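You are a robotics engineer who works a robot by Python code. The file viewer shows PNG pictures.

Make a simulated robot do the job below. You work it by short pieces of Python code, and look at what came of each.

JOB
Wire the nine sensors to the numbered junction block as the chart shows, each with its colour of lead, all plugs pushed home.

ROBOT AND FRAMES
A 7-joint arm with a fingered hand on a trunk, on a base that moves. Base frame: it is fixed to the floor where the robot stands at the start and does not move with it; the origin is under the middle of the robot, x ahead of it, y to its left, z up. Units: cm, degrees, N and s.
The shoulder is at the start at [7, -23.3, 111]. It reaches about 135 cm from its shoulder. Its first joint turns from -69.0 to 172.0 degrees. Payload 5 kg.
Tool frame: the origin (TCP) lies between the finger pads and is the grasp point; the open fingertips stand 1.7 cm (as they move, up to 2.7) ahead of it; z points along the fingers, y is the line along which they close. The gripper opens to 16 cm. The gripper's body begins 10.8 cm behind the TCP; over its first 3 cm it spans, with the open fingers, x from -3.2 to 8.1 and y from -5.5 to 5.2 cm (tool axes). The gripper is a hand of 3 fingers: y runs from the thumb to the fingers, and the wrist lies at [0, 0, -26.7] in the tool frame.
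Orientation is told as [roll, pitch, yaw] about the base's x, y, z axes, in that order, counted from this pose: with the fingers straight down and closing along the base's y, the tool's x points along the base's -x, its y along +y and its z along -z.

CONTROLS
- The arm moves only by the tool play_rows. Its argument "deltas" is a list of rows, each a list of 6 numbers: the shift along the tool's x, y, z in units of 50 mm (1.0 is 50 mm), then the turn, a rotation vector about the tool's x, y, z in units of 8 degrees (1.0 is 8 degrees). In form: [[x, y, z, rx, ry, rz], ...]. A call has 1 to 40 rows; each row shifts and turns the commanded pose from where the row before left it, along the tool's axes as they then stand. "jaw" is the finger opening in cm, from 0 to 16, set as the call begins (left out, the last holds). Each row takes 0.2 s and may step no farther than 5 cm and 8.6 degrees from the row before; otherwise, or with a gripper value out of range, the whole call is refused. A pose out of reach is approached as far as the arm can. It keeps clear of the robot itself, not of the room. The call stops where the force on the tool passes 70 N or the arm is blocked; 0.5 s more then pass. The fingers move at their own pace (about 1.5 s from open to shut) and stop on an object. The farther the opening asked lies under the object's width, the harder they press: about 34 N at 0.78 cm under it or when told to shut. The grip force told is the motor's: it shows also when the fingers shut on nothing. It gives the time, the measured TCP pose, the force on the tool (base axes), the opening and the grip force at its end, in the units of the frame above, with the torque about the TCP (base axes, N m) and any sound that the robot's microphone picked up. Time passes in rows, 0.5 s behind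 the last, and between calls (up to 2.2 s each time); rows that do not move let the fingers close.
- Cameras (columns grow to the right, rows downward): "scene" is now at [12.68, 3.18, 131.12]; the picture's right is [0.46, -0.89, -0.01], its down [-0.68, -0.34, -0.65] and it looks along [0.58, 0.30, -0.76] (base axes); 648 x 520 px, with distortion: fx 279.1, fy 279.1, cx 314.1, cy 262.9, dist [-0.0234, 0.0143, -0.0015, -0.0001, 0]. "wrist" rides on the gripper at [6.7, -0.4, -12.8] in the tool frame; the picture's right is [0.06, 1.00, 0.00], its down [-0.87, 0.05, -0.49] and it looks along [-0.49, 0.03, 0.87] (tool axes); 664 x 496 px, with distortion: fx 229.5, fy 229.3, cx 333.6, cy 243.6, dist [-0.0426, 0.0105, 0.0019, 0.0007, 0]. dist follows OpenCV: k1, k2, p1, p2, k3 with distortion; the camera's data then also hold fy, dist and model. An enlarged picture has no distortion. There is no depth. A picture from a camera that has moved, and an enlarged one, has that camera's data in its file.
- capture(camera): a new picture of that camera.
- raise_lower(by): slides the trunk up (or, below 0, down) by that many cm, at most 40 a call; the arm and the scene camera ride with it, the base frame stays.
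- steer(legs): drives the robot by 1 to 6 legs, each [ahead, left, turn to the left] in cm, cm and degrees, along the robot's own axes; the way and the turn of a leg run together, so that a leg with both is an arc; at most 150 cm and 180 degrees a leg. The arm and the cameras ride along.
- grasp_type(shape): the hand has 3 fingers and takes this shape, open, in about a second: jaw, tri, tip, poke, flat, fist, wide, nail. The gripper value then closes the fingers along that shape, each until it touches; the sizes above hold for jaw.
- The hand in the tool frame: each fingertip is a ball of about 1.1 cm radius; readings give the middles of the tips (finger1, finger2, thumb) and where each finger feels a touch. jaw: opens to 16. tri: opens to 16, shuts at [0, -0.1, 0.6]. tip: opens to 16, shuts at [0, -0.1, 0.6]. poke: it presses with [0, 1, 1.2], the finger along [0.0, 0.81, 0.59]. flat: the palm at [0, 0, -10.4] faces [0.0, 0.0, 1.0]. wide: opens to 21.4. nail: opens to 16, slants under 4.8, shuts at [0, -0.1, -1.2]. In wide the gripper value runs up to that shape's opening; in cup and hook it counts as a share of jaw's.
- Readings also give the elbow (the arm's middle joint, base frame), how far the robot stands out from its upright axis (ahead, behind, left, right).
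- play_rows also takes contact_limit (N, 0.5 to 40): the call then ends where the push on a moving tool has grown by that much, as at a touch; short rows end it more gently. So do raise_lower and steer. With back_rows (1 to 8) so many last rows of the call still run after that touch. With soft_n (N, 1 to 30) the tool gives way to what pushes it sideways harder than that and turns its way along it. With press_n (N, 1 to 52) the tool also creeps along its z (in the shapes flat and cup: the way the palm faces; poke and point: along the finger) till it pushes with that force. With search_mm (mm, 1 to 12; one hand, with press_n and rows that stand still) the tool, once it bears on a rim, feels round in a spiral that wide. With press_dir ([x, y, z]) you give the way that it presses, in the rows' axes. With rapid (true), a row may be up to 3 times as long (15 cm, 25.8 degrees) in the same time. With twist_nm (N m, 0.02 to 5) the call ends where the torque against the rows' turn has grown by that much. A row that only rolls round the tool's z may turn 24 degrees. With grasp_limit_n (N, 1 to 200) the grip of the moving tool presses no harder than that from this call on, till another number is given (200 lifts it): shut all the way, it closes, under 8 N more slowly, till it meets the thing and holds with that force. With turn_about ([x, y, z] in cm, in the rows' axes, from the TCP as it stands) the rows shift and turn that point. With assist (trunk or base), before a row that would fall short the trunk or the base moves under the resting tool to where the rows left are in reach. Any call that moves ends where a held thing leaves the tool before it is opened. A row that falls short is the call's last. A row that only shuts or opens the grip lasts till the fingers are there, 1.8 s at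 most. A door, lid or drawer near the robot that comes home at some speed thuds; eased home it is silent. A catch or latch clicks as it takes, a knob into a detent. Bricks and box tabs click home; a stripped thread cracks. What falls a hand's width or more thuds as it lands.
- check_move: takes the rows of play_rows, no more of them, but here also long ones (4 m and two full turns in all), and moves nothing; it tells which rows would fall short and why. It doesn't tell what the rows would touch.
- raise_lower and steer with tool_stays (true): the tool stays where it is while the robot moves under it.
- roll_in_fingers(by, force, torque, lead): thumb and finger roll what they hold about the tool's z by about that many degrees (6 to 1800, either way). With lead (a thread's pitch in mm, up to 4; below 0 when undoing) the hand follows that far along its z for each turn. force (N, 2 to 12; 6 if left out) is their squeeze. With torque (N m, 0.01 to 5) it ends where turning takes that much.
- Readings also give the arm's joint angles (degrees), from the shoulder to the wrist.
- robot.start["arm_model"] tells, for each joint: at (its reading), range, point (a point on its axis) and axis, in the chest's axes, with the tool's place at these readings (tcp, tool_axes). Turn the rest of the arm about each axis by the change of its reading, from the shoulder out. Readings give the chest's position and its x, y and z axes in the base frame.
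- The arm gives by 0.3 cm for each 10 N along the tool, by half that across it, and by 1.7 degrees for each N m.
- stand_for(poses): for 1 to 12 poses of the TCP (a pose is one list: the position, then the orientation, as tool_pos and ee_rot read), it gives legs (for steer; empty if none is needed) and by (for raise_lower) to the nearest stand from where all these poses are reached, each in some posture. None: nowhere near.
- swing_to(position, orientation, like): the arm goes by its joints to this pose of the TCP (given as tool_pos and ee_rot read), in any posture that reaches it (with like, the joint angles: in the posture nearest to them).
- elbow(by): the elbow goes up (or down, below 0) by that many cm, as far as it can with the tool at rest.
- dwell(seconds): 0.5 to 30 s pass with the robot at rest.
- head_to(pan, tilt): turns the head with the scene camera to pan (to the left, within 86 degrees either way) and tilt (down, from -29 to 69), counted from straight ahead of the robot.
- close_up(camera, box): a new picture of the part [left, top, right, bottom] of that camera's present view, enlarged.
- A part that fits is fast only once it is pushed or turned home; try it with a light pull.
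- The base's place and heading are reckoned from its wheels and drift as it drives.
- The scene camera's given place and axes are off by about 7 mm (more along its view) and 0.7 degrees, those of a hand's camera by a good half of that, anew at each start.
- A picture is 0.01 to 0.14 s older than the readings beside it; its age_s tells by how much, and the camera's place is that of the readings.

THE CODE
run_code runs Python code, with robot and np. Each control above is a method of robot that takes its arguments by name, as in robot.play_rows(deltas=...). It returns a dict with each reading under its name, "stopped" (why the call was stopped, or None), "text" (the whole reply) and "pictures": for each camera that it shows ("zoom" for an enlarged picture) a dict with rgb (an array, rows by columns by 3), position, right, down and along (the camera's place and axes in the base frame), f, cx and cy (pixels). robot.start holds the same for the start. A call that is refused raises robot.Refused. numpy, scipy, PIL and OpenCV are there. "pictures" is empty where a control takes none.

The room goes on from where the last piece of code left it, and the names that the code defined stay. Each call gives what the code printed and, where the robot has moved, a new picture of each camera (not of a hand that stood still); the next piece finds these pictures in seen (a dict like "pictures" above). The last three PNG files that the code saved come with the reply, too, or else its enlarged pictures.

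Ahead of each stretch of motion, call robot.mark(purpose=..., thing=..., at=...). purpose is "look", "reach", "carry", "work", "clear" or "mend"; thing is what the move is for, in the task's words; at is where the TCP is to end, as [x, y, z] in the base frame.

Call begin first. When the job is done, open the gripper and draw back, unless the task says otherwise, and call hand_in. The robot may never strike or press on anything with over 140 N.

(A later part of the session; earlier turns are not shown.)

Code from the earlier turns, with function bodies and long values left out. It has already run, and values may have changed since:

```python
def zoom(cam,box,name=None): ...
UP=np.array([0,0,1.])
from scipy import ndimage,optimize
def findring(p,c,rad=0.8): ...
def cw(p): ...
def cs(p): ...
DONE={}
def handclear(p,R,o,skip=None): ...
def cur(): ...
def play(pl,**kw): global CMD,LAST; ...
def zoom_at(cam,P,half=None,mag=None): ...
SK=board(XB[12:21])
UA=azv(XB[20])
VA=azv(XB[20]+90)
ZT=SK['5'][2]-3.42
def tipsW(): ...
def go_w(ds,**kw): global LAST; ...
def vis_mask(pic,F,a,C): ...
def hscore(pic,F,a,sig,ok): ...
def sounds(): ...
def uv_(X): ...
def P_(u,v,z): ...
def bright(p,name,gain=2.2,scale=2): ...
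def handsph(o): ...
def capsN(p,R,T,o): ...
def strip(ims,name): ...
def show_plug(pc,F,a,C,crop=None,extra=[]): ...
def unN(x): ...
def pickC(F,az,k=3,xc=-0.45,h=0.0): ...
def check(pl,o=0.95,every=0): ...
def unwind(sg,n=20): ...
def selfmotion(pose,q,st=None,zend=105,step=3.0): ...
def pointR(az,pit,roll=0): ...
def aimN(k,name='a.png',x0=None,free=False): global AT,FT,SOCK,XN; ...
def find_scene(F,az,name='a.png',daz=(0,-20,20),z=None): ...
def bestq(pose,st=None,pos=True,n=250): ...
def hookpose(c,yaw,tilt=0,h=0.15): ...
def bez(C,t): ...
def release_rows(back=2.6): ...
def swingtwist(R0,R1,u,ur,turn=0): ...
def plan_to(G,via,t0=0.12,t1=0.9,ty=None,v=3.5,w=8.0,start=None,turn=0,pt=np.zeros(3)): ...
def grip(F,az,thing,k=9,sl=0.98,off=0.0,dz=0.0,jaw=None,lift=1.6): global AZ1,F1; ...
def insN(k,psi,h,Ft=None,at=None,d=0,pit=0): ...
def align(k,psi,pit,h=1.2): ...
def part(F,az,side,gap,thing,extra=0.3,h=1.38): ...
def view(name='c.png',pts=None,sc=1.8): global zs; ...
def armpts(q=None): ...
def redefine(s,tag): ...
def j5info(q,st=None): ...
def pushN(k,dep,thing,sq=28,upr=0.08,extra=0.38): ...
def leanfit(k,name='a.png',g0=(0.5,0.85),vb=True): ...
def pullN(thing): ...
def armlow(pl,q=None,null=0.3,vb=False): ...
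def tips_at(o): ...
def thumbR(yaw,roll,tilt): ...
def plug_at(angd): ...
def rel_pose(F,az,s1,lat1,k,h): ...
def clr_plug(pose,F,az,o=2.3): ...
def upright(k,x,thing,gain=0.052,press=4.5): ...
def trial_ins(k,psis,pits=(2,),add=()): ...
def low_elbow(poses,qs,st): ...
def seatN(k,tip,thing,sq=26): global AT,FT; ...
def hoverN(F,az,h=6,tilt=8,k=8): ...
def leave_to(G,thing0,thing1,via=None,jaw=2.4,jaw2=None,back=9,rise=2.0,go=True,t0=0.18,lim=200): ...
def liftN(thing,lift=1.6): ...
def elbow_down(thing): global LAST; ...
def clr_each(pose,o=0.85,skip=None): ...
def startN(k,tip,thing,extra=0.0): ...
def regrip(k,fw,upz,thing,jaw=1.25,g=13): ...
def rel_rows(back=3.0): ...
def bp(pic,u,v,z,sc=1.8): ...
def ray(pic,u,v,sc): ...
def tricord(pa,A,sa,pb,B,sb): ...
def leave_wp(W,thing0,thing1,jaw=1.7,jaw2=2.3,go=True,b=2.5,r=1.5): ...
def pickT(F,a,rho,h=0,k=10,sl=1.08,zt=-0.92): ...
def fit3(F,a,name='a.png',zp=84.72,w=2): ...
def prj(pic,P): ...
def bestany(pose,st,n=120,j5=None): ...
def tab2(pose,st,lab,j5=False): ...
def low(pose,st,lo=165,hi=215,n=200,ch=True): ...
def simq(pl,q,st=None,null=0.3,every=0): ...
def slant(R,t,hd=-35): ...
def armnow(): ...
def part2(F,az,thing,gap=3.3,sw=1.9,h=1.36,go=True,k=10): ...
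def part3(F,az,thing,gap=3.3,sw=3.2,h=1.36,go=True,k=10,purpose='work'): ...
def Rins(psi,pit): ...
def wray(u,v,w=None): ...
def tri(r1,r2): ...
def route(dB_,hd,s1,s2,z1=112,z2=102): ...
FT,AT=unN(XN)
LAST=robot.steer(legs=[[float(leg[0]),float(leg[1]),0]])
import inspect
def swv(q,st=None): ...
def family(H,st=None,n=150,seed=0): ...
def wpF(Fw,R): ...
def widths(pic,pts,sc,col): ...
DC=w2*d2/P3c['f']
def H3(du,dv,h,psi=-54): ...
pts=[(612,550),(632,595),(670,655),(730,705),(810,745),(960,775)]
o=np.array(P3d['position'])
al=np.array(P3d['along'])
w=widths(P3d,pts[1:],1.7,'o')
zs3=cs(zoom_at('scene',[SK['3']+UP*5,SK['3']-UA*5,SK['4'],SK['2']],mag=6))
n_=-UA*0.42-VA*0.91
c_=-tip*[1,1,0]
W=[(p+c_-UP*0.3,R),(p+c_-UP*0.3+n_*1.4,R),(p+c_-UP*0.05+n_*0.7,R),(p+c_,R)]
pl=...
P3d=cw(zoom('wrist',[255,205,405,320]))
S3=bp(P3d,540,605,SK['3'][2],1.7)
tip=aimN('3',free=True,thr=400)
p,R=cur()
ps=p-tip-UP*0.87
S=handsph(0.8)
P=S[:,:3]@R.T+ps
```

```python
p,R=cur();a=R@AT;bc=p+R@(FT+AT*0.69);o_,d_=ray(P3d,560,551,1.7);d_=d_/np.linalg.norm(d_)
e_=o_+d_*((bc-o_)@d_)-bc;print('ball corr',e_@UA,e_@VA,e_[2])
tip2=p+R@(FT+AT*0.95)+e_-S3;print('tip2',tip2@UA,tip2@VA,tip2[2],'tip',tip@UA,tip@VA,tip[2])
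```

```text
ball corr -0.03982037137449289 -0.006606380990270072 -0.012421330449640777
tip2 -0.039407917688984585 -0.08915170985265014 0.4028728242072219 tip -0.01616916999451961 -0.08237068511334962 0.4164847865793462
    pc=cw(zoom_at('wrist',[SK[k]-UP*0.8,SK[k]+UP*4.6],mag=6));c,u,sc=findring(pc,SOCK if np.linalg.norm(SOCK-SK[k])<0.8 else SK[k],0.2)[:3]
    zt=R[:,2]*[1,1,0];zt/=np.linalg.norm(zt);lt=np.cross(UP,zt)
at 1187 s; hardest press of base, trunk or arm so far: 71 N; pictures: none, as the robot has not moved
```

```python
SOCK=S3.copy()
x,xn=startN('3',tip2,'yellow plug of the GATE lead into port 3')
P3d=cw(zoom('wrist',[255,205,405,320]));bright(P3d,'b.png',1.3,1.7)
```

```text
started: depth 0.32 [0.53, -1.28, 4.93] [0.01, 0.03, 0.0] None [[1.23, 0.41, -0.47], [-1.49, 0.67, -0.99], [-0.2, -0.67, -0.7]] ['hardest press of base, trunk or arm so far: 71 N']
ring [-0.36 -0.4   0.  ] 871 in hand [ 0.68  0.28 -0.65  1.52 -1.81  0.  ]
lean 6.7 4.5 gap 0.75
at 1188 s; hardest press of base, trunk or arm so far: 71 N; pictures: scene, wrist, a.png, b.png
```

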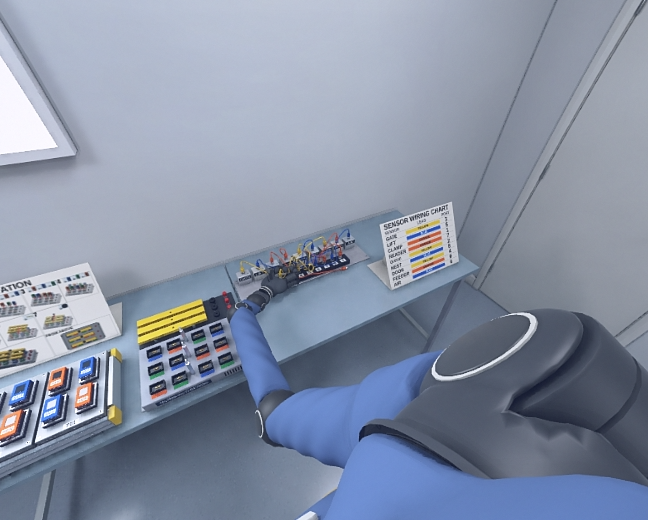

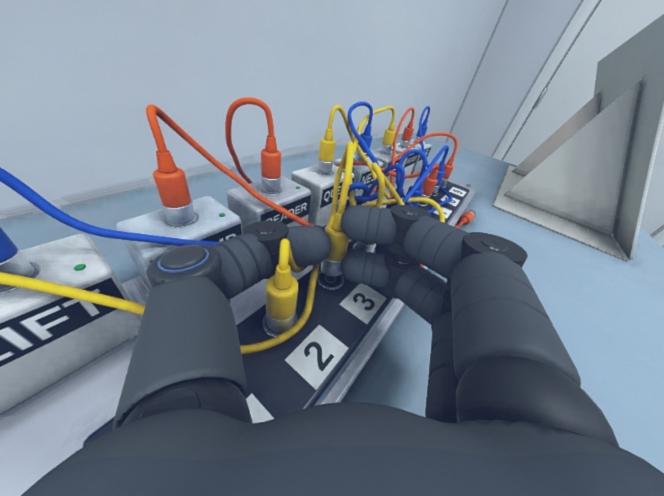

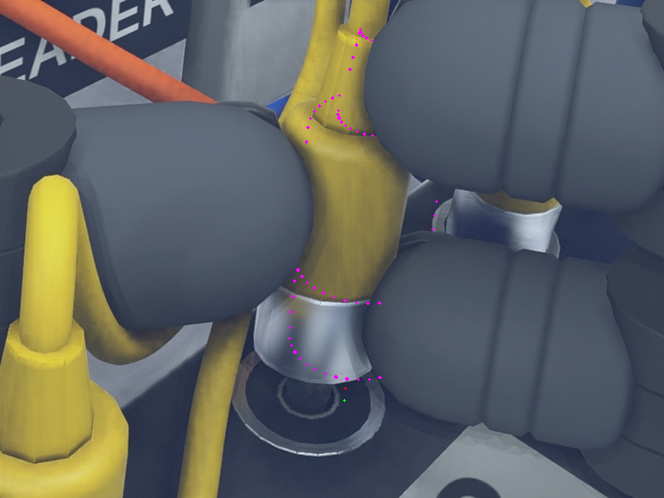

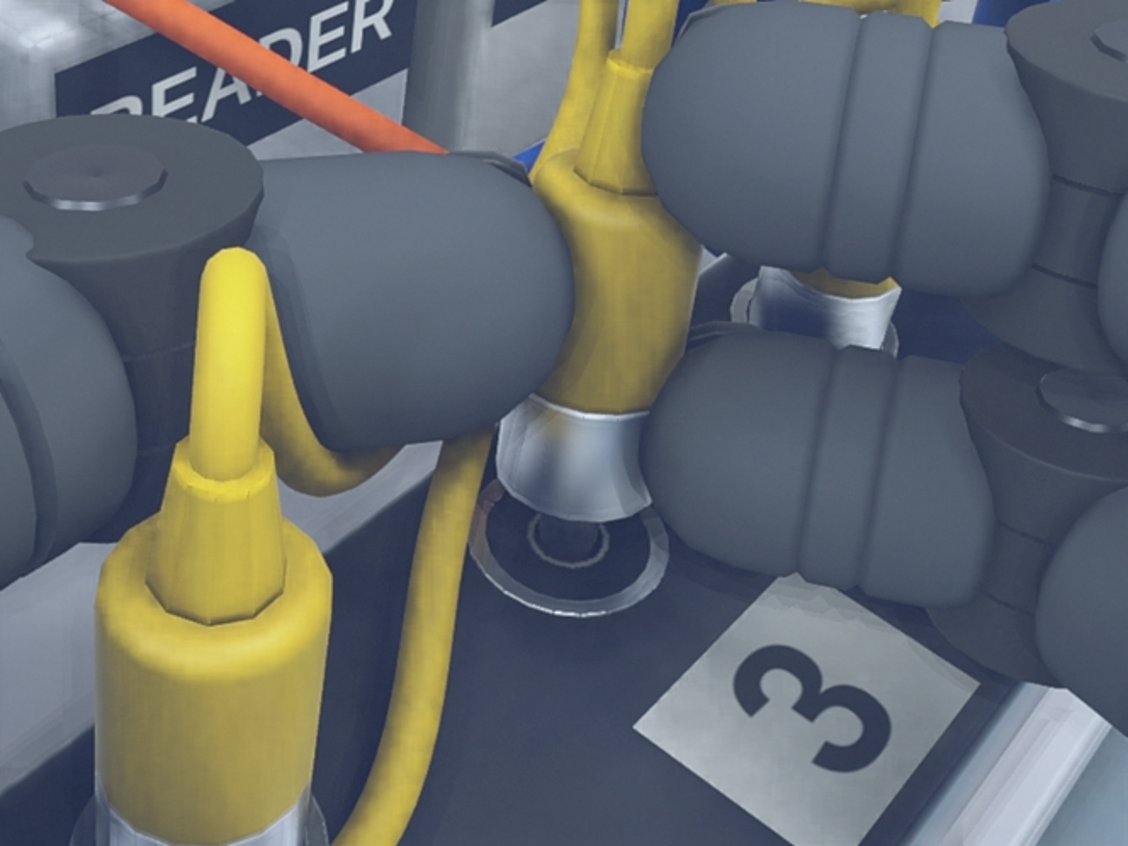

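```python
CFIX=bp(P3d,569,537,SK['3'][2],1.7);print(CFIX-S3)
src=inspect.getsource(leanfit).replace("    zt=R[:,2]*[1,1,0]","    if CFIX is not None: c=CFIX+(CFP-cur()[0])*0\n    zt=R[:,2]*[1,1,0]",1)
CFP=cur()[0];leanfit0=leanfit;exec(src)
x,xn,c=leanfit('3',g0=(0.55,0.8))
```

```text
[-0.    0.22  0.  ]
score 0.277 lean away 12.0 left 5.1 gap 0.70 dl -0.03
score 0.277 lean away 12.0 left 5.1 gap 0.70 dl -0.03
score 0.277 lean away 12.2 left 5.1 gap 0.70 dl -0.03
score 0.277 lean away 12.1 left 5.1 gap 0.70 dl -0.03
ring [-0.16  0.05  0.  ] 789 in hand [ 0.66 -0.18 -0.57  0.97  3.49  0.  ]
at 1188 s; hardest press of base, trunk or arm so far: 71 N; pictures: a.png
```

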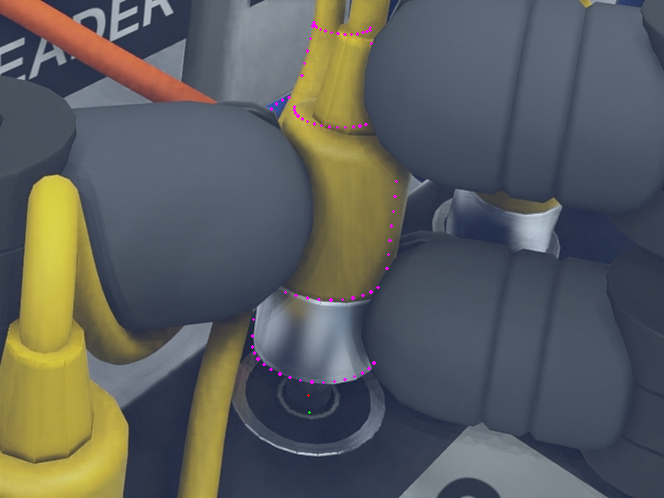

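```python
def leanfit(k,name='a.png',g0=(0.5,0.85),vb=True,c=None,l0s=(-2,3,8),pr=0.002):
    p,R=cur();T=np.array(LAST['fingertips']);C=capsN(p,R,T,max(LAST['opening'],0.8))
    pc=cw(zoom_at('wrist',[SK[k]-UP*0.8,SK[k]+UP*4.6],mag=6))
    if c is None:
        rr=[findring(pc,SOCK+UA*du+VA*dv,0.15)[:3] for du in (-0.1,0.1) for dv in (-0.15,0,0.15)];c,u,sc=max(rr,key=lambda r:r[2])
    else: sc=0
    zt=R[:,2]*[1,1,0];zt/=np.linalg.norm(zt);lt=np.cross(UP,zt)
    def world(x):
        e=UP+zt*np.tan(np.radians(x[0]))+lt*np.tan(np.radians(x[1]));e/=np.linalg.norm(e);return c+e*x[2]+lt*x[3],-e
    s_=np.array([16,16,1,1.]);res=[]
    for g in g0:
      for l0 in l0s:
        x=np.array([l0,0,g,0.])
        for sig in (0.06,0.04,0.03):
            ok=vis_mask(pc,*world(x),C);f=lambda y:-hscore(pc,*world(x+y*s_),sig,ok)+2*(x[3]+y[3])**2+pr*(x[1]+y[1]*16)**2
            so=optimize.minimize(f,np.zeros(4),method='Nelder-Mead',options=dict(initial_simplex=np.vstack([np.zeros(4),np.eye(4)*sig]),xatol=3e-3,fatol=1e-4,maxfev=250));x=x+so.x*s_
        res.append((-so.fun,x))
    res.sort(key=lambda r:-r[0])
    if vb:
        for r in res[:4]: print('score %.3f lean away %.1f left %.1f gap %.2f dl %.2f'%(r[0],*r[1]))
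    x=res[0][1];F,a=world(x);Ft=R.T@(F-p);at=R.T@a;e=-at
    cc=Ft+e*(-Ft[0]/e[0]);s2=(np.array([-1.5,1.4,-1.2])-Ft)@e
    xn=np.array([s2,cc[1],cc[2],np.degrees(np.arctan2(e[1],e[0])),np.degrees(np.arctan2(e[2],e[0])),0]);print('ring',(c-SK[k]).round(2),int(sc),'in hand',xn.round(2))
    strip([show_plug(pc,F,a,C,extra=[c])],name);return x,xn,c
SOCK=CFIX.copy()
x,xn,c=leanfit('3',g0=(0.7,),c=CFIX)
x,xn,c=upright('3',np.array([min(x[0],10.5),np.clip(x[1],-2,2)]),'yellow plug of the GATE lead in port 3')
P3d=cw(zoom('wrist',[255,205,405,320]));bright(P3d,'b.png',1.3,1.7)
```

```text
score 0.287 lean away 9.0 left 1.7 gap 0.78 dl 0.04
score 0.287 lean away 9.0 left 1.7 gap 0.78 dl 0.04
score 0.126 lean away -12.5 left 0.6 gap 1.47 dl 0.05
ring [-0.16  0.05  0.  ] 0 in hand [ 0.7  -0.08 -0.72  4.32  0.52  0.  ]
moved [-0.37  0.21  0.08] [2.7, -1.9, 4.3] 0.42 ['hardest press of base, trunk or arm so far: 71 N'] [[1.22, 0.35, -0.58], [-1.2, 0.59, -0.47], [-0.51, -0.67, -0.42]]
score 0.253 lean away 4.6 left 1.8 gap 0.69 dl 0.03
score 0.253 lean away 4.8 left 1.7 gap 0.68 dl 0.03
score 0.107 lean away -9.9 left 0.2 gap 1.09 dl 0.03
ring [-0.18 -0.12  0.  ] 791 in hand [ 0.85 -0.08 -0.42  4.13 -3.78  0.  ]
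at 1190 s; hardest press of base, trunk or arm so far: 71 N; pictures: scene, wrist, a.png, b.png
```

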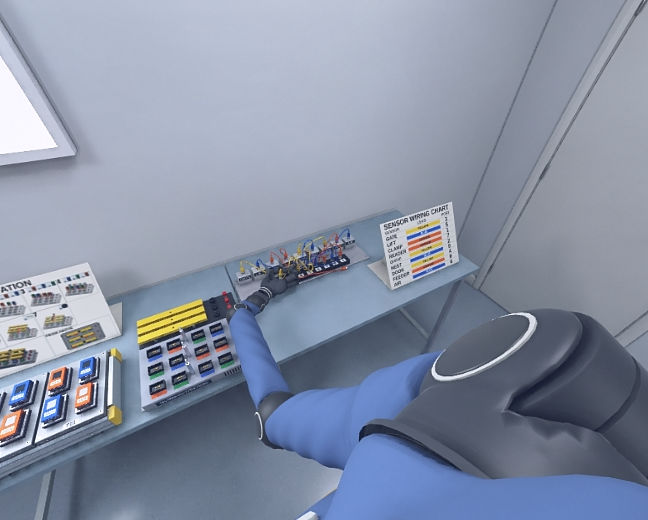

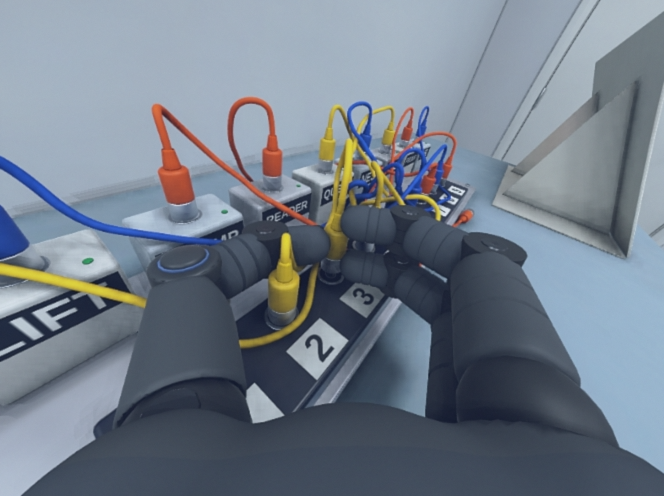

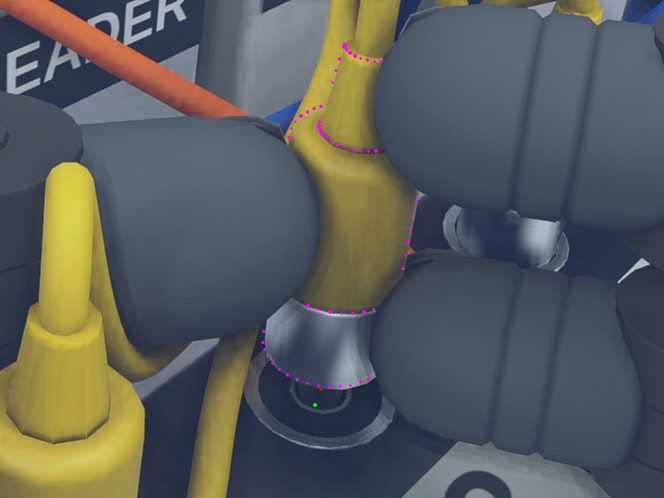

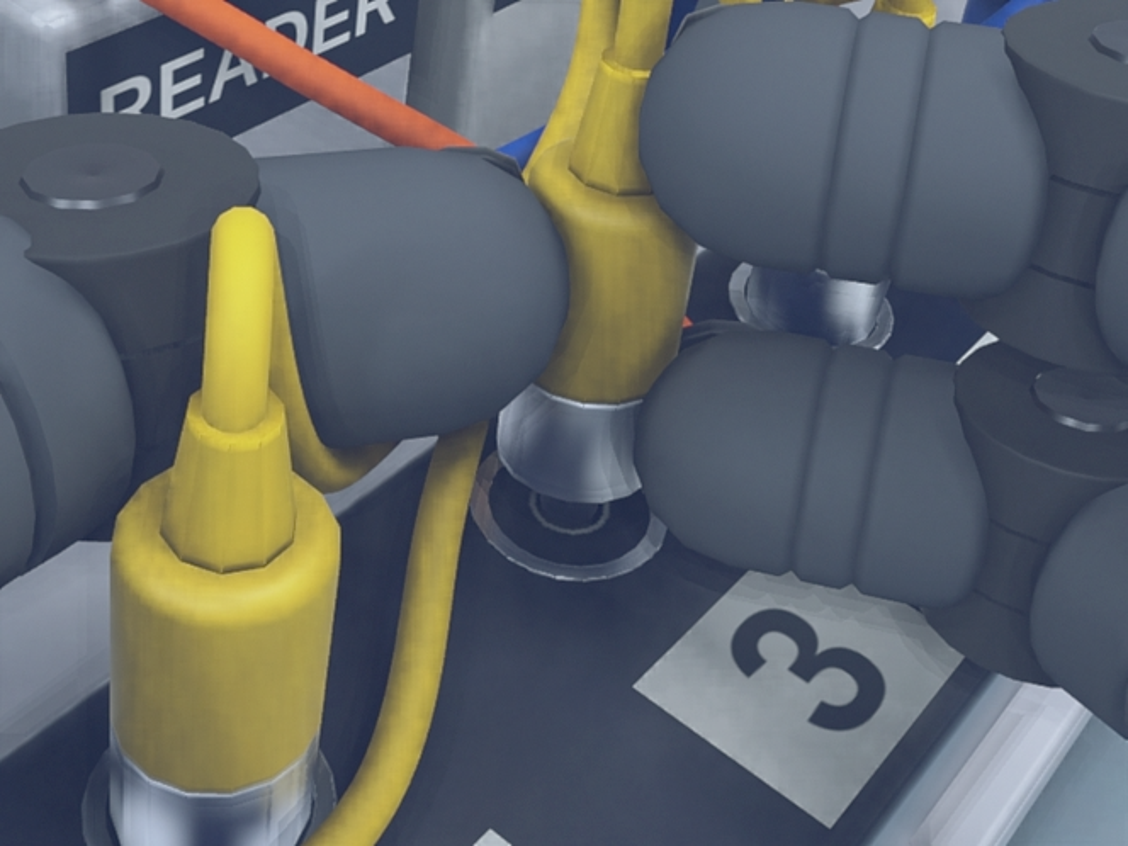

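```python
print(LAST['fingertips'],LAST['opening'],LAST['grip_force'],LAST['torque'])
p,R=cur();print(clr_each((p,R)))
zs3=cs(zoom_at('scene',[SK['3']+UP*7,SK['3']-UA*3,SK['4'],SK['2']],mag=8));bright(zs3,'c.png',1.3,1.7)
```

```text
[[1.5, 1.13, -1.25], [-1.55, 1.33, -1.13], [0.02, -1.53, -1.26]] 0.42 13.4 [0.01, -0.04, -0.01]
{'2': [0.64, 0.31, 0.92]}
at 1190 s; hardest press of base, trunk or arm so far: 71 N; pictures: c.png
```

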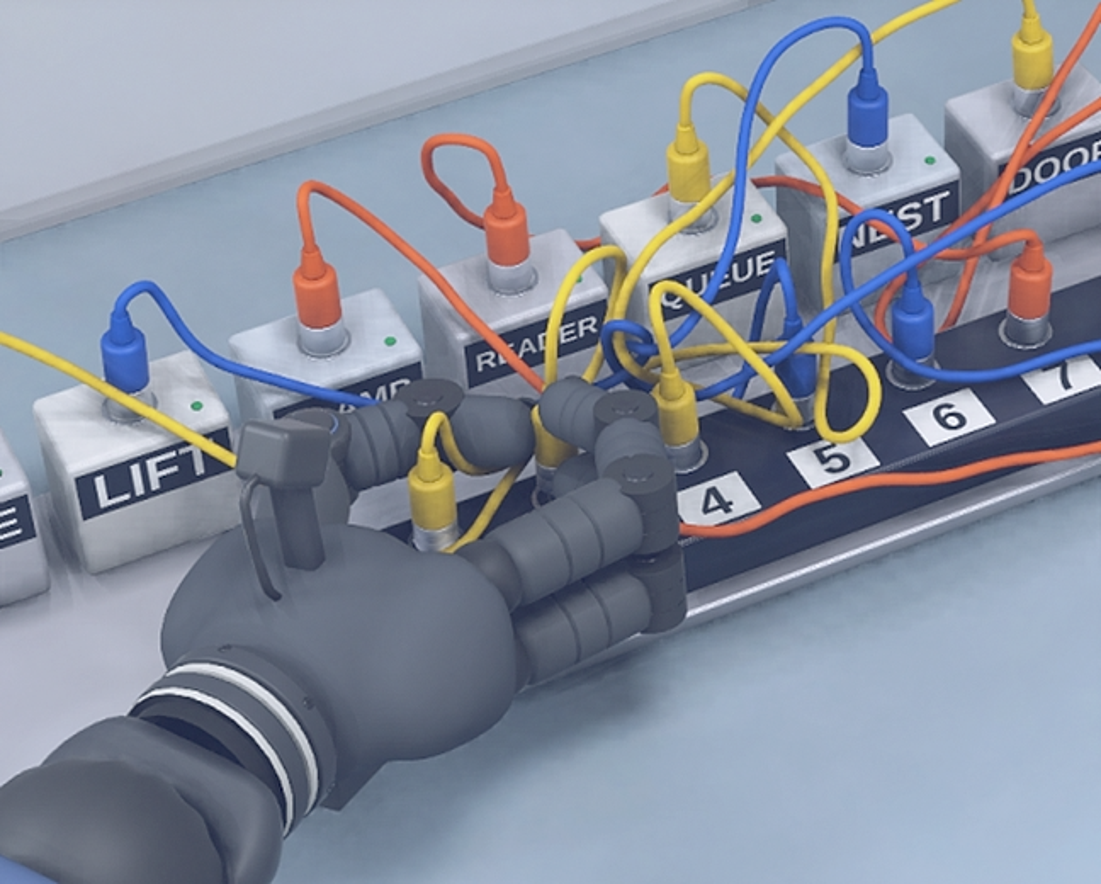

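```python
FT,AT=unN(xn)
ok=pushN('3',0.95-x[2],'yellow plug of the GATE lead in port 3',sq=23,extra=0.42,upr=0.0);print(ok,LAST['opening'],j5info(LAST['joint angles']))
P3d=cw(zoom('wrist',[255,205,405,320]));bright(P3d,'b.png',1.3,1.7)
```

```text
pushed: depth 0.55 [2.58, 0.06, 19.45] stopped in row 8: the force on the tool changed by as much as was asked; the commanded pose now lies on the row's line, as far along as the tool got ['hardest press of base, trunk or arm so far: 71 N', "stopped in row 8: the force on the tool changed by as much as was asked; the commanded pose now lies on the row's line, as far along as the tool got"] [[1.23, 0.27, -0.53], [-1.38, 0.63, -0.42], [-0.44, -0.74, -0.46]]
False 0.25 (array([24. , 79.9, 97.4]), 20, array([30.3, 73.6, 94.3]), 84)
at 1192 s; hardest press of base, trunk or arm so far: 71 N; pictures: scene, wrist, b.png
```

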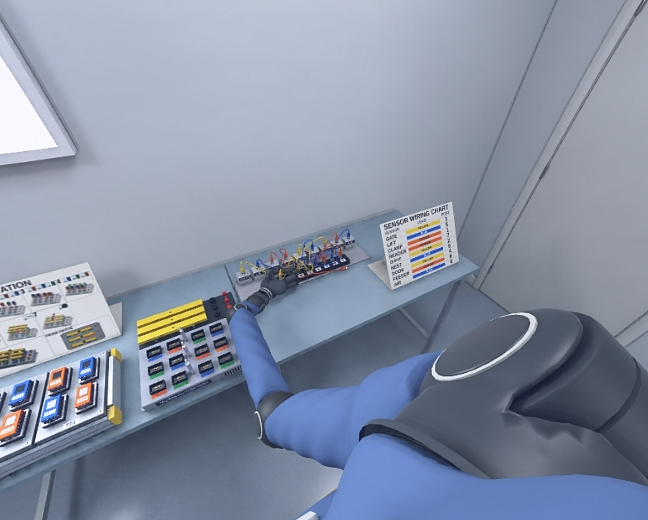

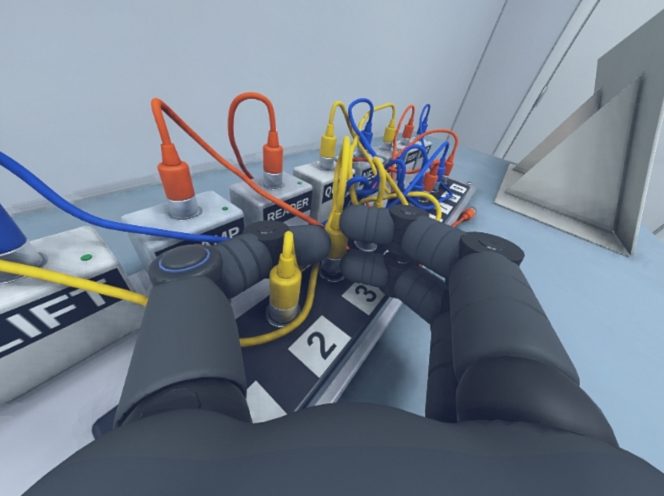

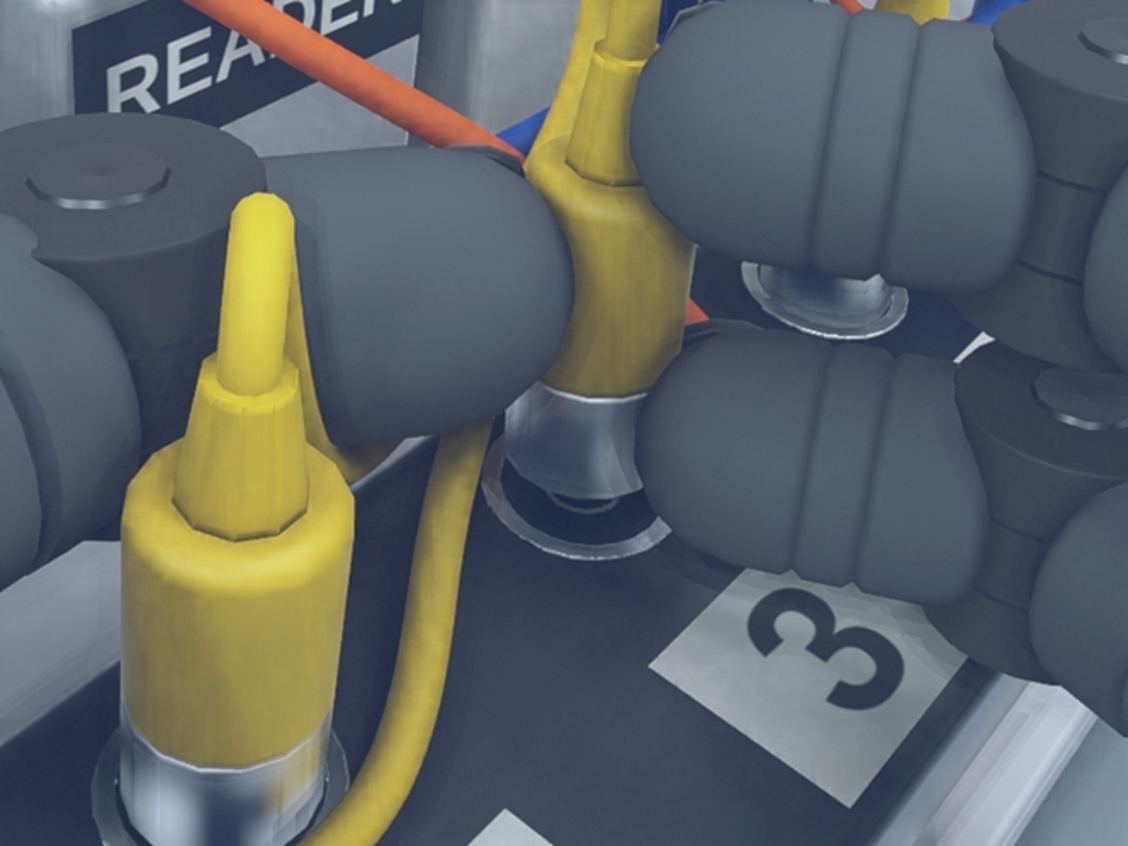

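```python
print(LAST['text'])
p,R=cur();f=np.array(LAST.get('mean force',LAST['ft_force']));t=np.array(LAST['torque'])*100
r=np.cross(f,t)/(f@f);X=p+r;X=X+f*(SK['3'][2]-X[2])/f[2];print('contact at block level rel. port',np.array(uv_(X))-uv_(SOCK))
CFIX=bp(P3d,583,486,SK['3'][2],1.7);print(CFIX-SK['3'])
x,xn,c=leanfit('3',g0=(0.3,0.5))
```

```text
time: 1191.8
tool_pos: [48.48, 54.21, 89.92]
ee_rot: [33.9, 79.8, 167.8]
ft_force: [-0.9, -0.5, 1.6]
mean force: [2.58, 0.06, 19.45]
torque: [0.03, 0.0, -0.02]
opening: 0.25
grip_force: 23.2
shape: nail
fingertips: [[1.5, 1.13, -1.25], [-1.55, 1.33, -1.13], [0.05, -1.52, -1.12]]
touch: [[1.23, 0.27, -0.53], [-1.38, 0.63, -0.42], [-0.44, -0.74, -0.46]]
joint angles: [27.9, -9.3, 23.6, 58.7, 49.9, 11.2, 78.6]
elbow: [-17.81, 75.02, 106.82]
joints allow a turn about the tool's z of: [30.0, -290.0]
trunk travel left (down, up): [-93.3, 0.7]
robot x, y, heading: [-56.74, 77.94, 19.8]
stands out: [97.1, 28.0, 28.0, 59.3]
chest position: [-56.09, 77.68, 154.27]
chest axes: [[0.9418, 0.3361, -0.004], [-0.3361, 0.9418, 0.0025], [0.0046, -0.001, 1.0]]
head pan, tilt: [-40.6, 41.1]
hardest press of base, trunk or arm so far: 71 N
stopped in row 8: the force on the tool changed by as much as was asked; the commanded pose now lies on the row's line, as far along as the tool got
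contact at block level rel. port [ 0.1 -0.4]
[-0.28 -0.01  0.  ]
score 0.072 lean away -2.6 left -0.2 gap 0.75 dl 0.00
score 0.070 lean away -1.3 left -0.4 gap 0.70 dl 0.02
score 0.070 lean away -4.8 left -0.3 gap 0.79 dl -0.01
score 0.065 lean away 6.7 left -0.8 gap 0.47 dl -0.00
ring [-0.45 -0.17  0.  ] 1609 in hand [  0.65   0.36  -0.83   5.98 -11.14   0.  ]
at 1192 s; hardest press of base, trunk or arm so far: 71 N; pictures: a.png
```

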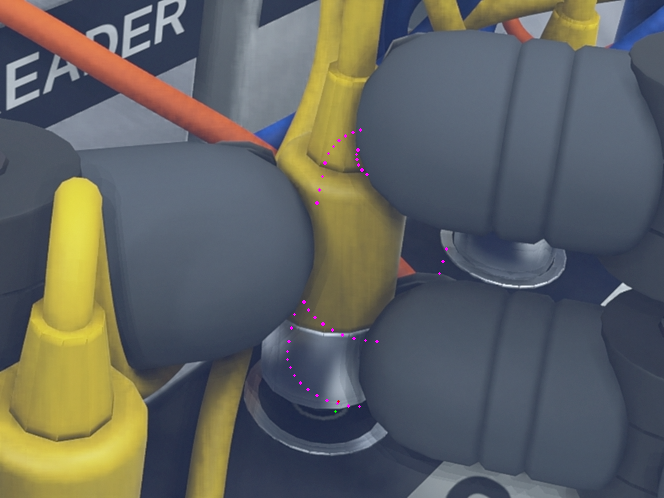

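```python
CFIX=bp(P3d,583,484,SK['3'][2],1.7)
x,xn,c=leanfit('3',g0=(0.3,0.5),c=CFIX,l0s=(0,4,8),pr=0.0005)
p,R=cur()
print([ (np.round(np.array(uv_(t))-uv_(CFIX),2),round(t[2]-SK['3'][2],2)) for t in tipsW()])
S=handsph(0.5);P=S[:,:3]@R.T+p
for c_,r in zip(P,S[:,3]):
    if c_[2]-r-S3[2]<1.3: print(np.round(np.array(uv_(c_))-uv_(CFIX),1),'r %.2f bottom %.2f'%(r,c_[2]-r-S3[2]))
for h in (0.2,0.8,1.4): print(h,np.round(np.array(uv_(bp(P3d,695,310,SK['3'][2]+h,1.7)))-uv_(CFIX),2))
zs3=cs(zoom_at('scene',[SK['3']+UP*7,SK['3']-UA*3,SK['4'],SK['2']],mag=10));bright(zs3,'c.png',1.4,1.7)
```

```text
score 0.239 lean away 5.7 left 3.6 gap 0.47 dl 0.04
score 0.237 lean away 5.7 left 3.7 gap 0.47 dl 0.04
score 0.137 lean away 6.9 left 0.5 gap 0.42 dl 0.04
score 0.137 lean away 6.8 left 0.5 gap 0.42 dl 0.04
ring [-0.26 -0.03  0.  ] 0 in hand [ 0.73 -0.08 -0.42  2.17 -2.77  0.  ]
[(array([-0.8, -0.2]), np.float64(4.3)), (array([-1.4, -0.3]), np.float64(1.3)), (array([1.1, 1.3]), np.float64(2.59))]
[-1.5 -0.2] r 0.90 bottom 0.46
[-2.  -0.5] r 0.90 bottom 0.54
[-2.6 -0.8] r 0.90 bottom 0.62
[-3.2 -1.1] r 0.90 bottom 0.69
[-3.7 -1.5] r 1.15 bottom 0.52
[-4.7 -1. ] r 1.15 bottom 0.71
[-5.6 -0.5] r 1.15 bottom 0.90
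[-6.6  0. ] r 1.15 bottom 1.09
[-7.5  0.6] r 1.40 bottom 1.03
[-7.9  2.1] r 1.40 bottom 1.20
[2.6 3.6] r 1.30 bottom 1.11
[2.6 4.7] r 1.30 bottom 1.18
[2.6 5.8] r 1.30 bottom 1.25
[2.5 8. ] r 1.55 bottom 1.14
[-4.6 11.7] r 2.40 bottom 0.60
[-5.9 13.5] r 2.40 bottom 0.93
[-7.1  9.8] r 2.40 bottom 0.92
[-8.4 11.6] r 2.40 bottom 1.25
[-9.7  7.9] r 2.40 bottom 1.24
0.2 [ 0.7 -2.7]
0.8 [ 0.3 -2. ]
1.4 [ 0.  -1.3]
at 1192 s; hardest press of base, trunk or arm so far: 71 N; pictures: a.png, c.png
```

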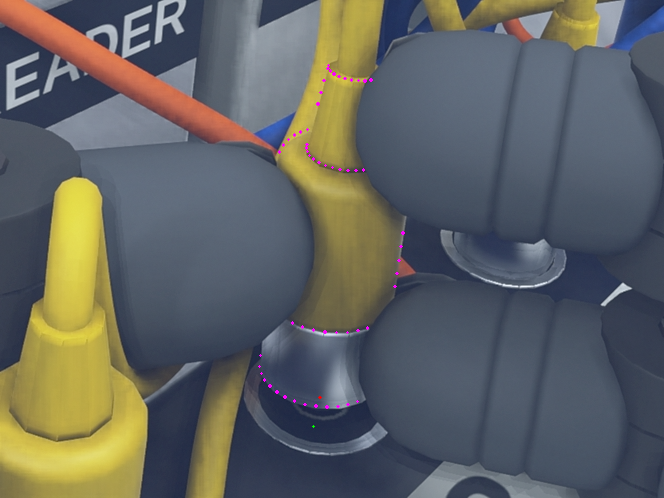

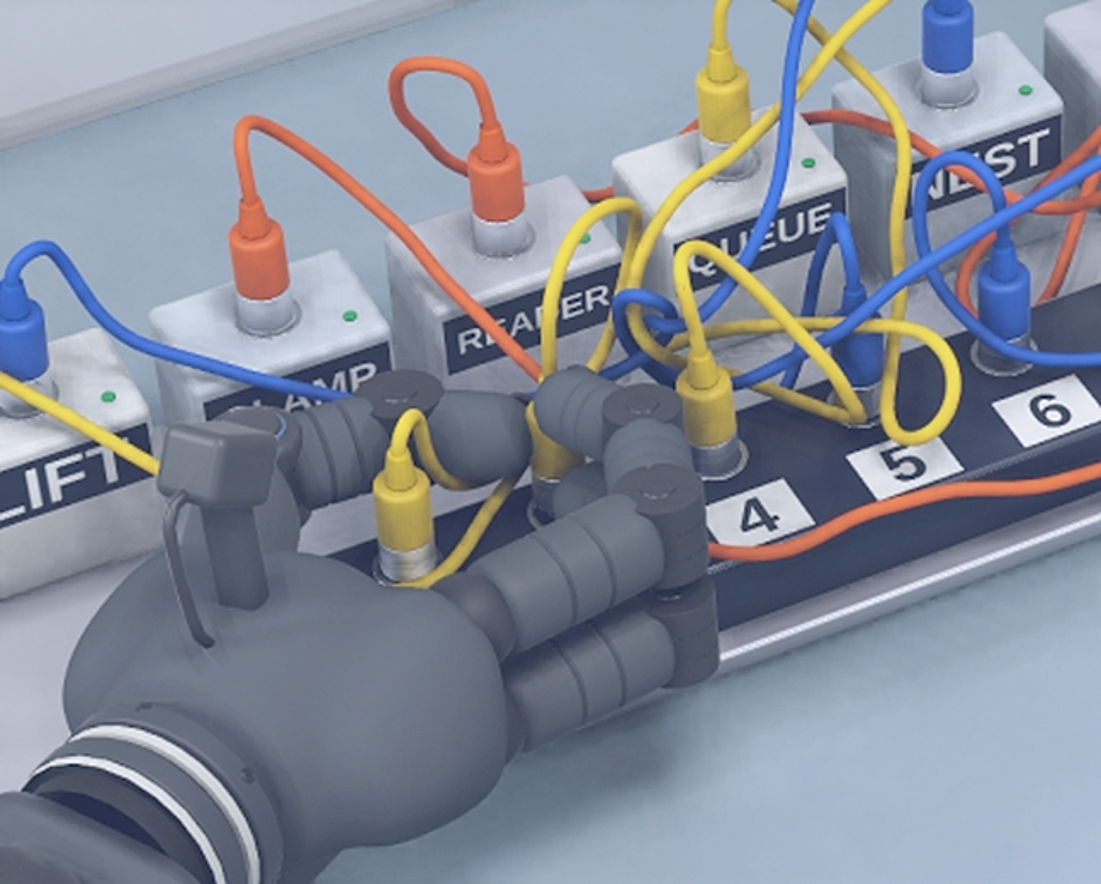

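```python
SOCK=CFIX.copy()
x,xn,c=regrip('3',0.35,0.22,'yellow plug of the GATE lead in port 3')
P3d=cw(zoom('wrist',[255,205,405,320]));bright(P3d,'b.png',1.3,1.7)
```

```text
moved [ 0.3  -0.37  0.13] [-1.0, -0.2, 0.6] 1.22 [None, [-1.43, 0.65, -0.99], None]
score 0.498 lean away 5.7 left 1.3 gap 0.39 dl 0.03
score 0.498 lean away 6.0 left 1.3 gap 0.38 dl 0.03
score 0.497 lean away 5.8 left 1.5 gap 0.39 dl 0.02
ring [-0.18 -0.2   0.  ] 2309 in hand [ 1.02  0.05 -0.69  4.43 -2.61  0.  ]
at 1194 s; hardest press of base, trunk or arm so far: 71 N; pictures: scene, wrist, a.png, b.png
```

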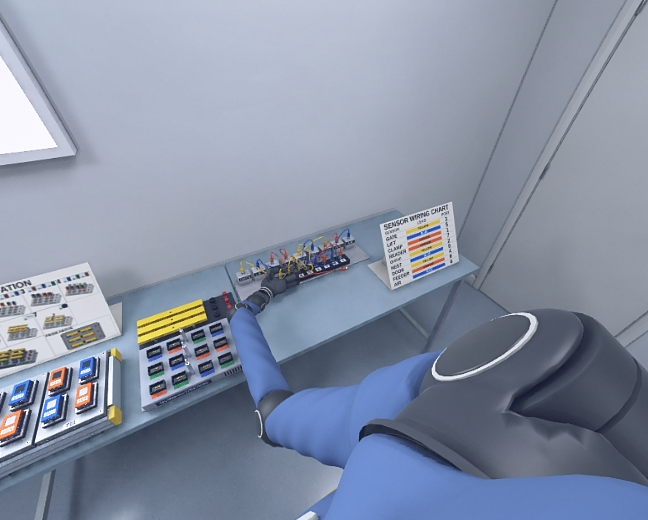

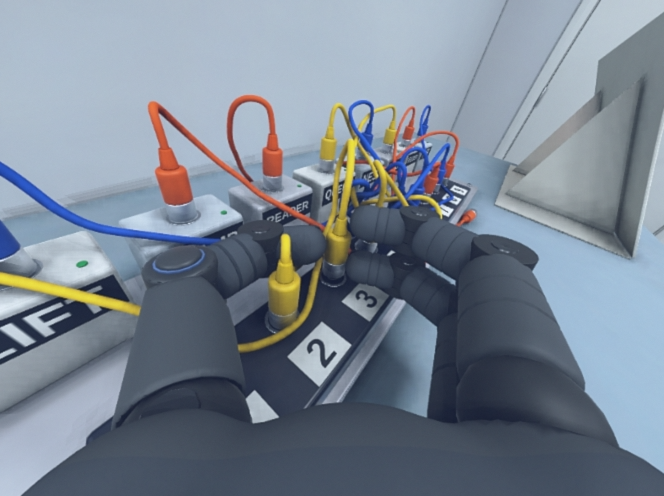

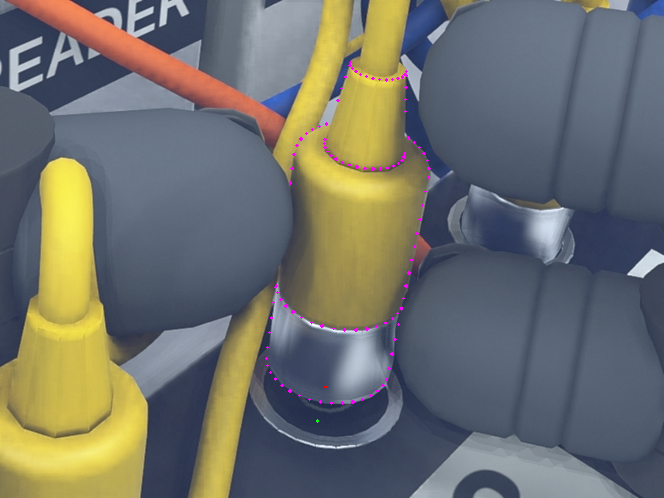

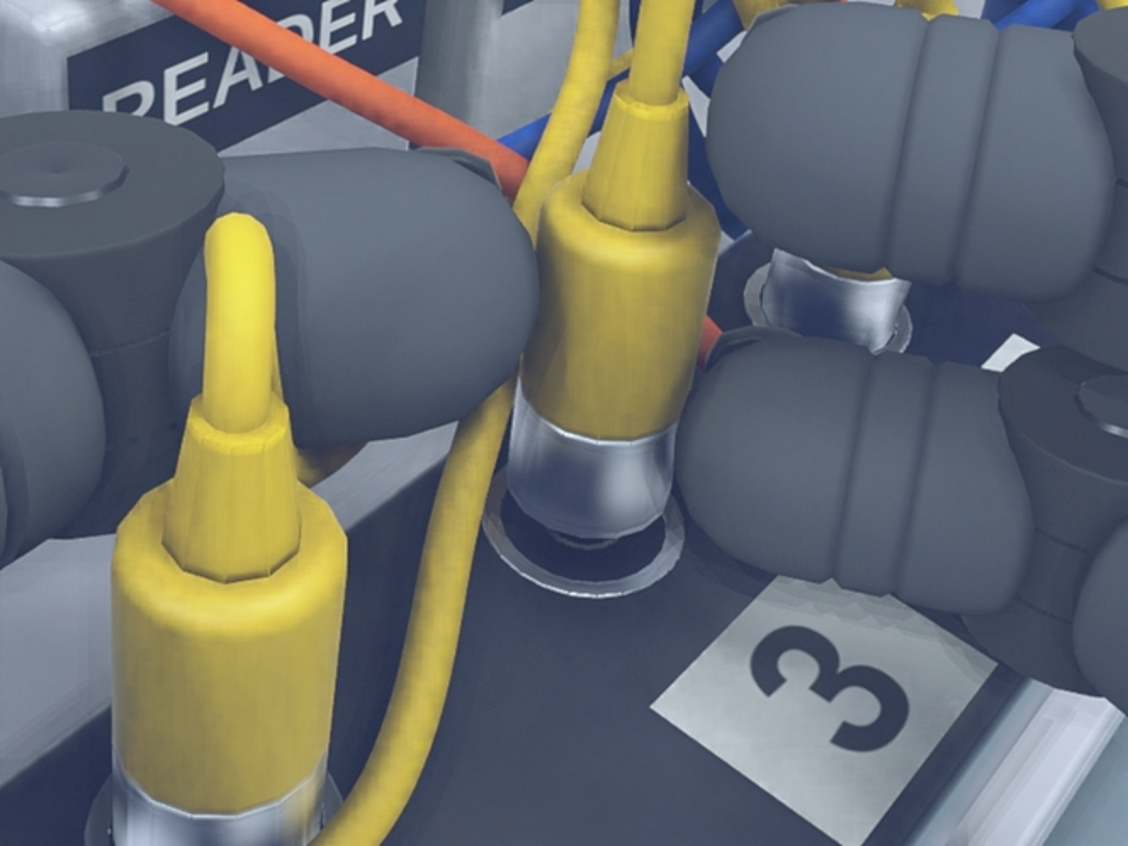

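```python
SOCK=c.copy()
robot.mark(purpose='work',thing='yellow plug of the GATE lead in port 3',at=list(map(float,cur()[0])))
go_w([0*UP],jaw=0,grasp_limit_n=14);print(LAST['opening'],LAST['touch'],LAST['ft_force'])
x,xn,c=leanfit('3',g0=(0.4,),l0s=(3,7),pr=0.0005)
if np.hypot(x[0],x[1])>2.5:
    x,xn,c=upright('3',x,'yellow plug of the GATE lead in port 3',gain=0.05,press=5)
P3d=cw(zoom('wrist',[255,205,405,320]));bright(P3d,'b.png',1.3,1.7);print(LAST['torque'])
```

```text
0.89 [[1.45, 0.42, -1.04], [-1.41, 0.65, -0.95], [-0.05, -0.64, -0.93]] [0.6, 0.8, 0.8]
score 0.359 lean away 5.3 left 1.5 gap 0.42 dl 0.01
score 0.359 lean away 5.6 left 1.4 gap 0.41 dl 0.01
ring [-0.19 -0.21  0.  ] 1805 in hand [ 1.01  0.05 -0.75  4.19 -3.01  0.  ]
moved [ 0.01  0.09 -0.03] [1.9, 0.3, 4.2] 0.68 ['hardest press of base, trunk or arm so far: 71 N'] [[1.52, 0.54, -0.98], [-1.38, 0.68, -0.94], [0.04, -0.66, -0.97]]
score 0.316 lean away 3.4 left 1.4 gap 0.40 dl 0.01
score 0.316 lean away 3.4 left 1.4 gap 0.40 dl 0.01
score 0.316 lean away 3.5 left 1.4 gap 0.40 dl 0.02
ring [-0.07 -0.21  0.  ] 1194 in hand [ 1.    0.03 -0.71  4.24 -4.93  0.  ]
[0.05, -0.05, -0.03]
at 1196 s; hardest press of base, trunk or arm so far: 71 N; pictures: scene, wrist, a.png, b.png
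```

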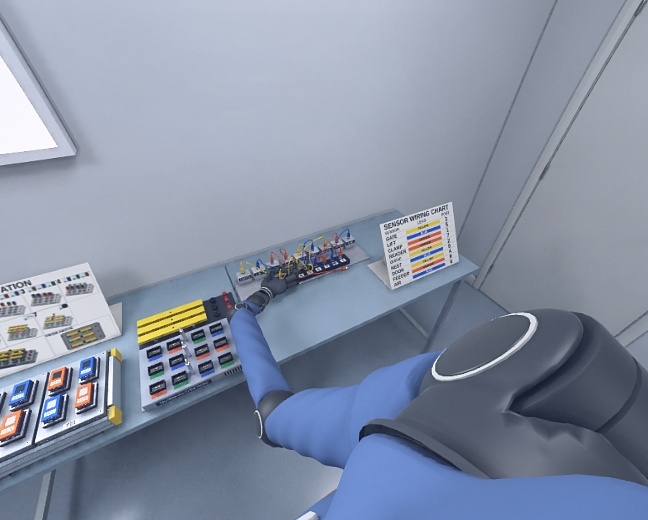

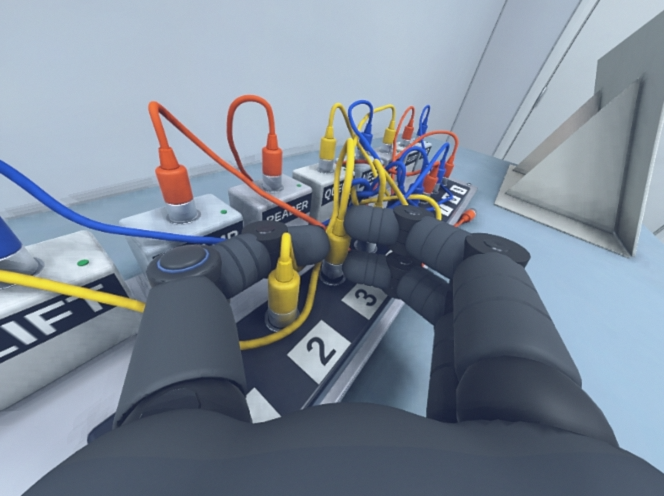

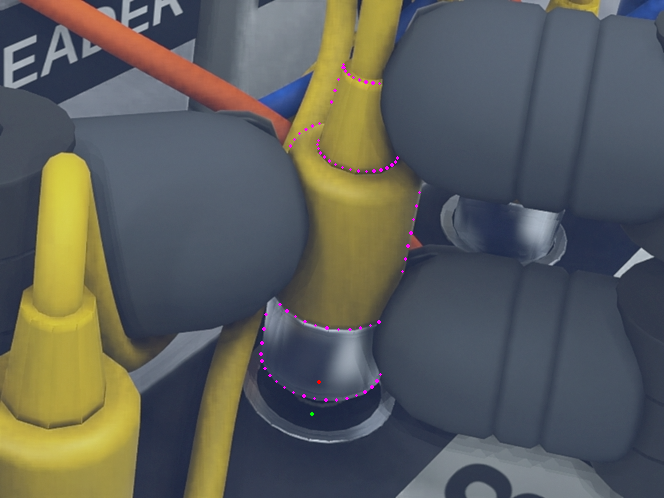

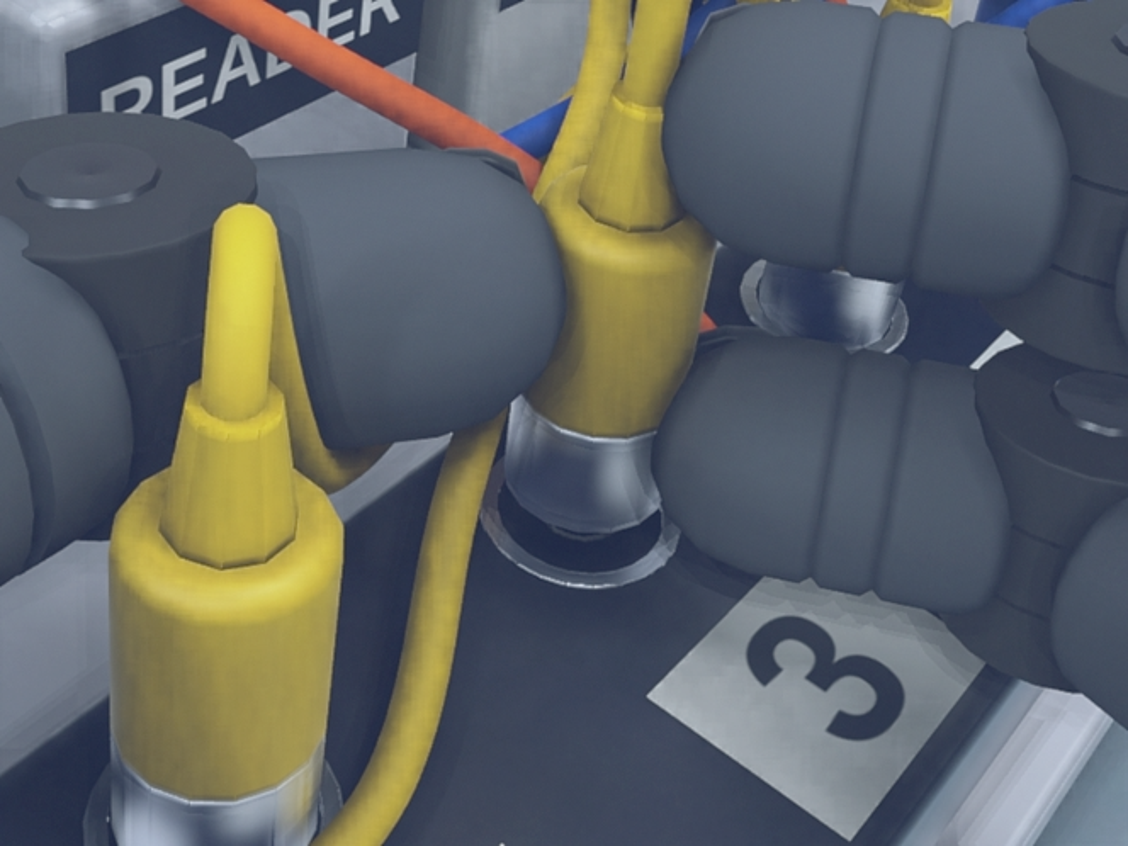

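```python
FT,AT=unN(xn);SOCK=c.copy();thing='yellow plug of the GATE lead in port 3'
p,R=cur();a=R@AT;up_=a*[1,1,0]*2.0;n=0.72
robot.mark(purpose='work',thing=thing,at=list(map(float,p-UP*0.32)))
go_w([up_*0.4]+[-UP*n/5+up_*0.15]*5+[0*UP]*2,grasp_limit_n=26,contact_limit=21);sn=sounds()
print('moved',cur()[0]-p,LAST.get('mean force'),LAST['ft_force'],LAST['torque'],LAST['stopped'],sn,LAST.get('touch'),LAST['opening'])
if any('snap' in s_ or 'click' in s_ for s_ in sn):
    f=pullN(thing)
    if f<-1.8: DONE['3']='y'
P3d=cw(zoom('wrist',[255,205,405,320]));bright(P3d,'b.png',1.3,1.7);print('3' in DONE)
```

```text
moved [-0.27  0.14 -0.52] [2.31, 0.54, 11.81] [2.4, 0.1, 11.8] [0.17, -0.02, 0.02] None ['heard: snap', 'hardest press of base, trunk or arm so far: 71 N'] [[1.47, 0.34, -1.08], [-1.45, 0.7, -0.98], [-0.02, -0.67, -1.0]] 0.52
pull [4.18, 0.86, -0.08] rose 0.13 None ['hardest press of base, trunk or arm so far: 71 N']
False
at 1199 s; hardest press of base, trunk or arm so far: 71 N; pictures: scene, wrist, b.png
```

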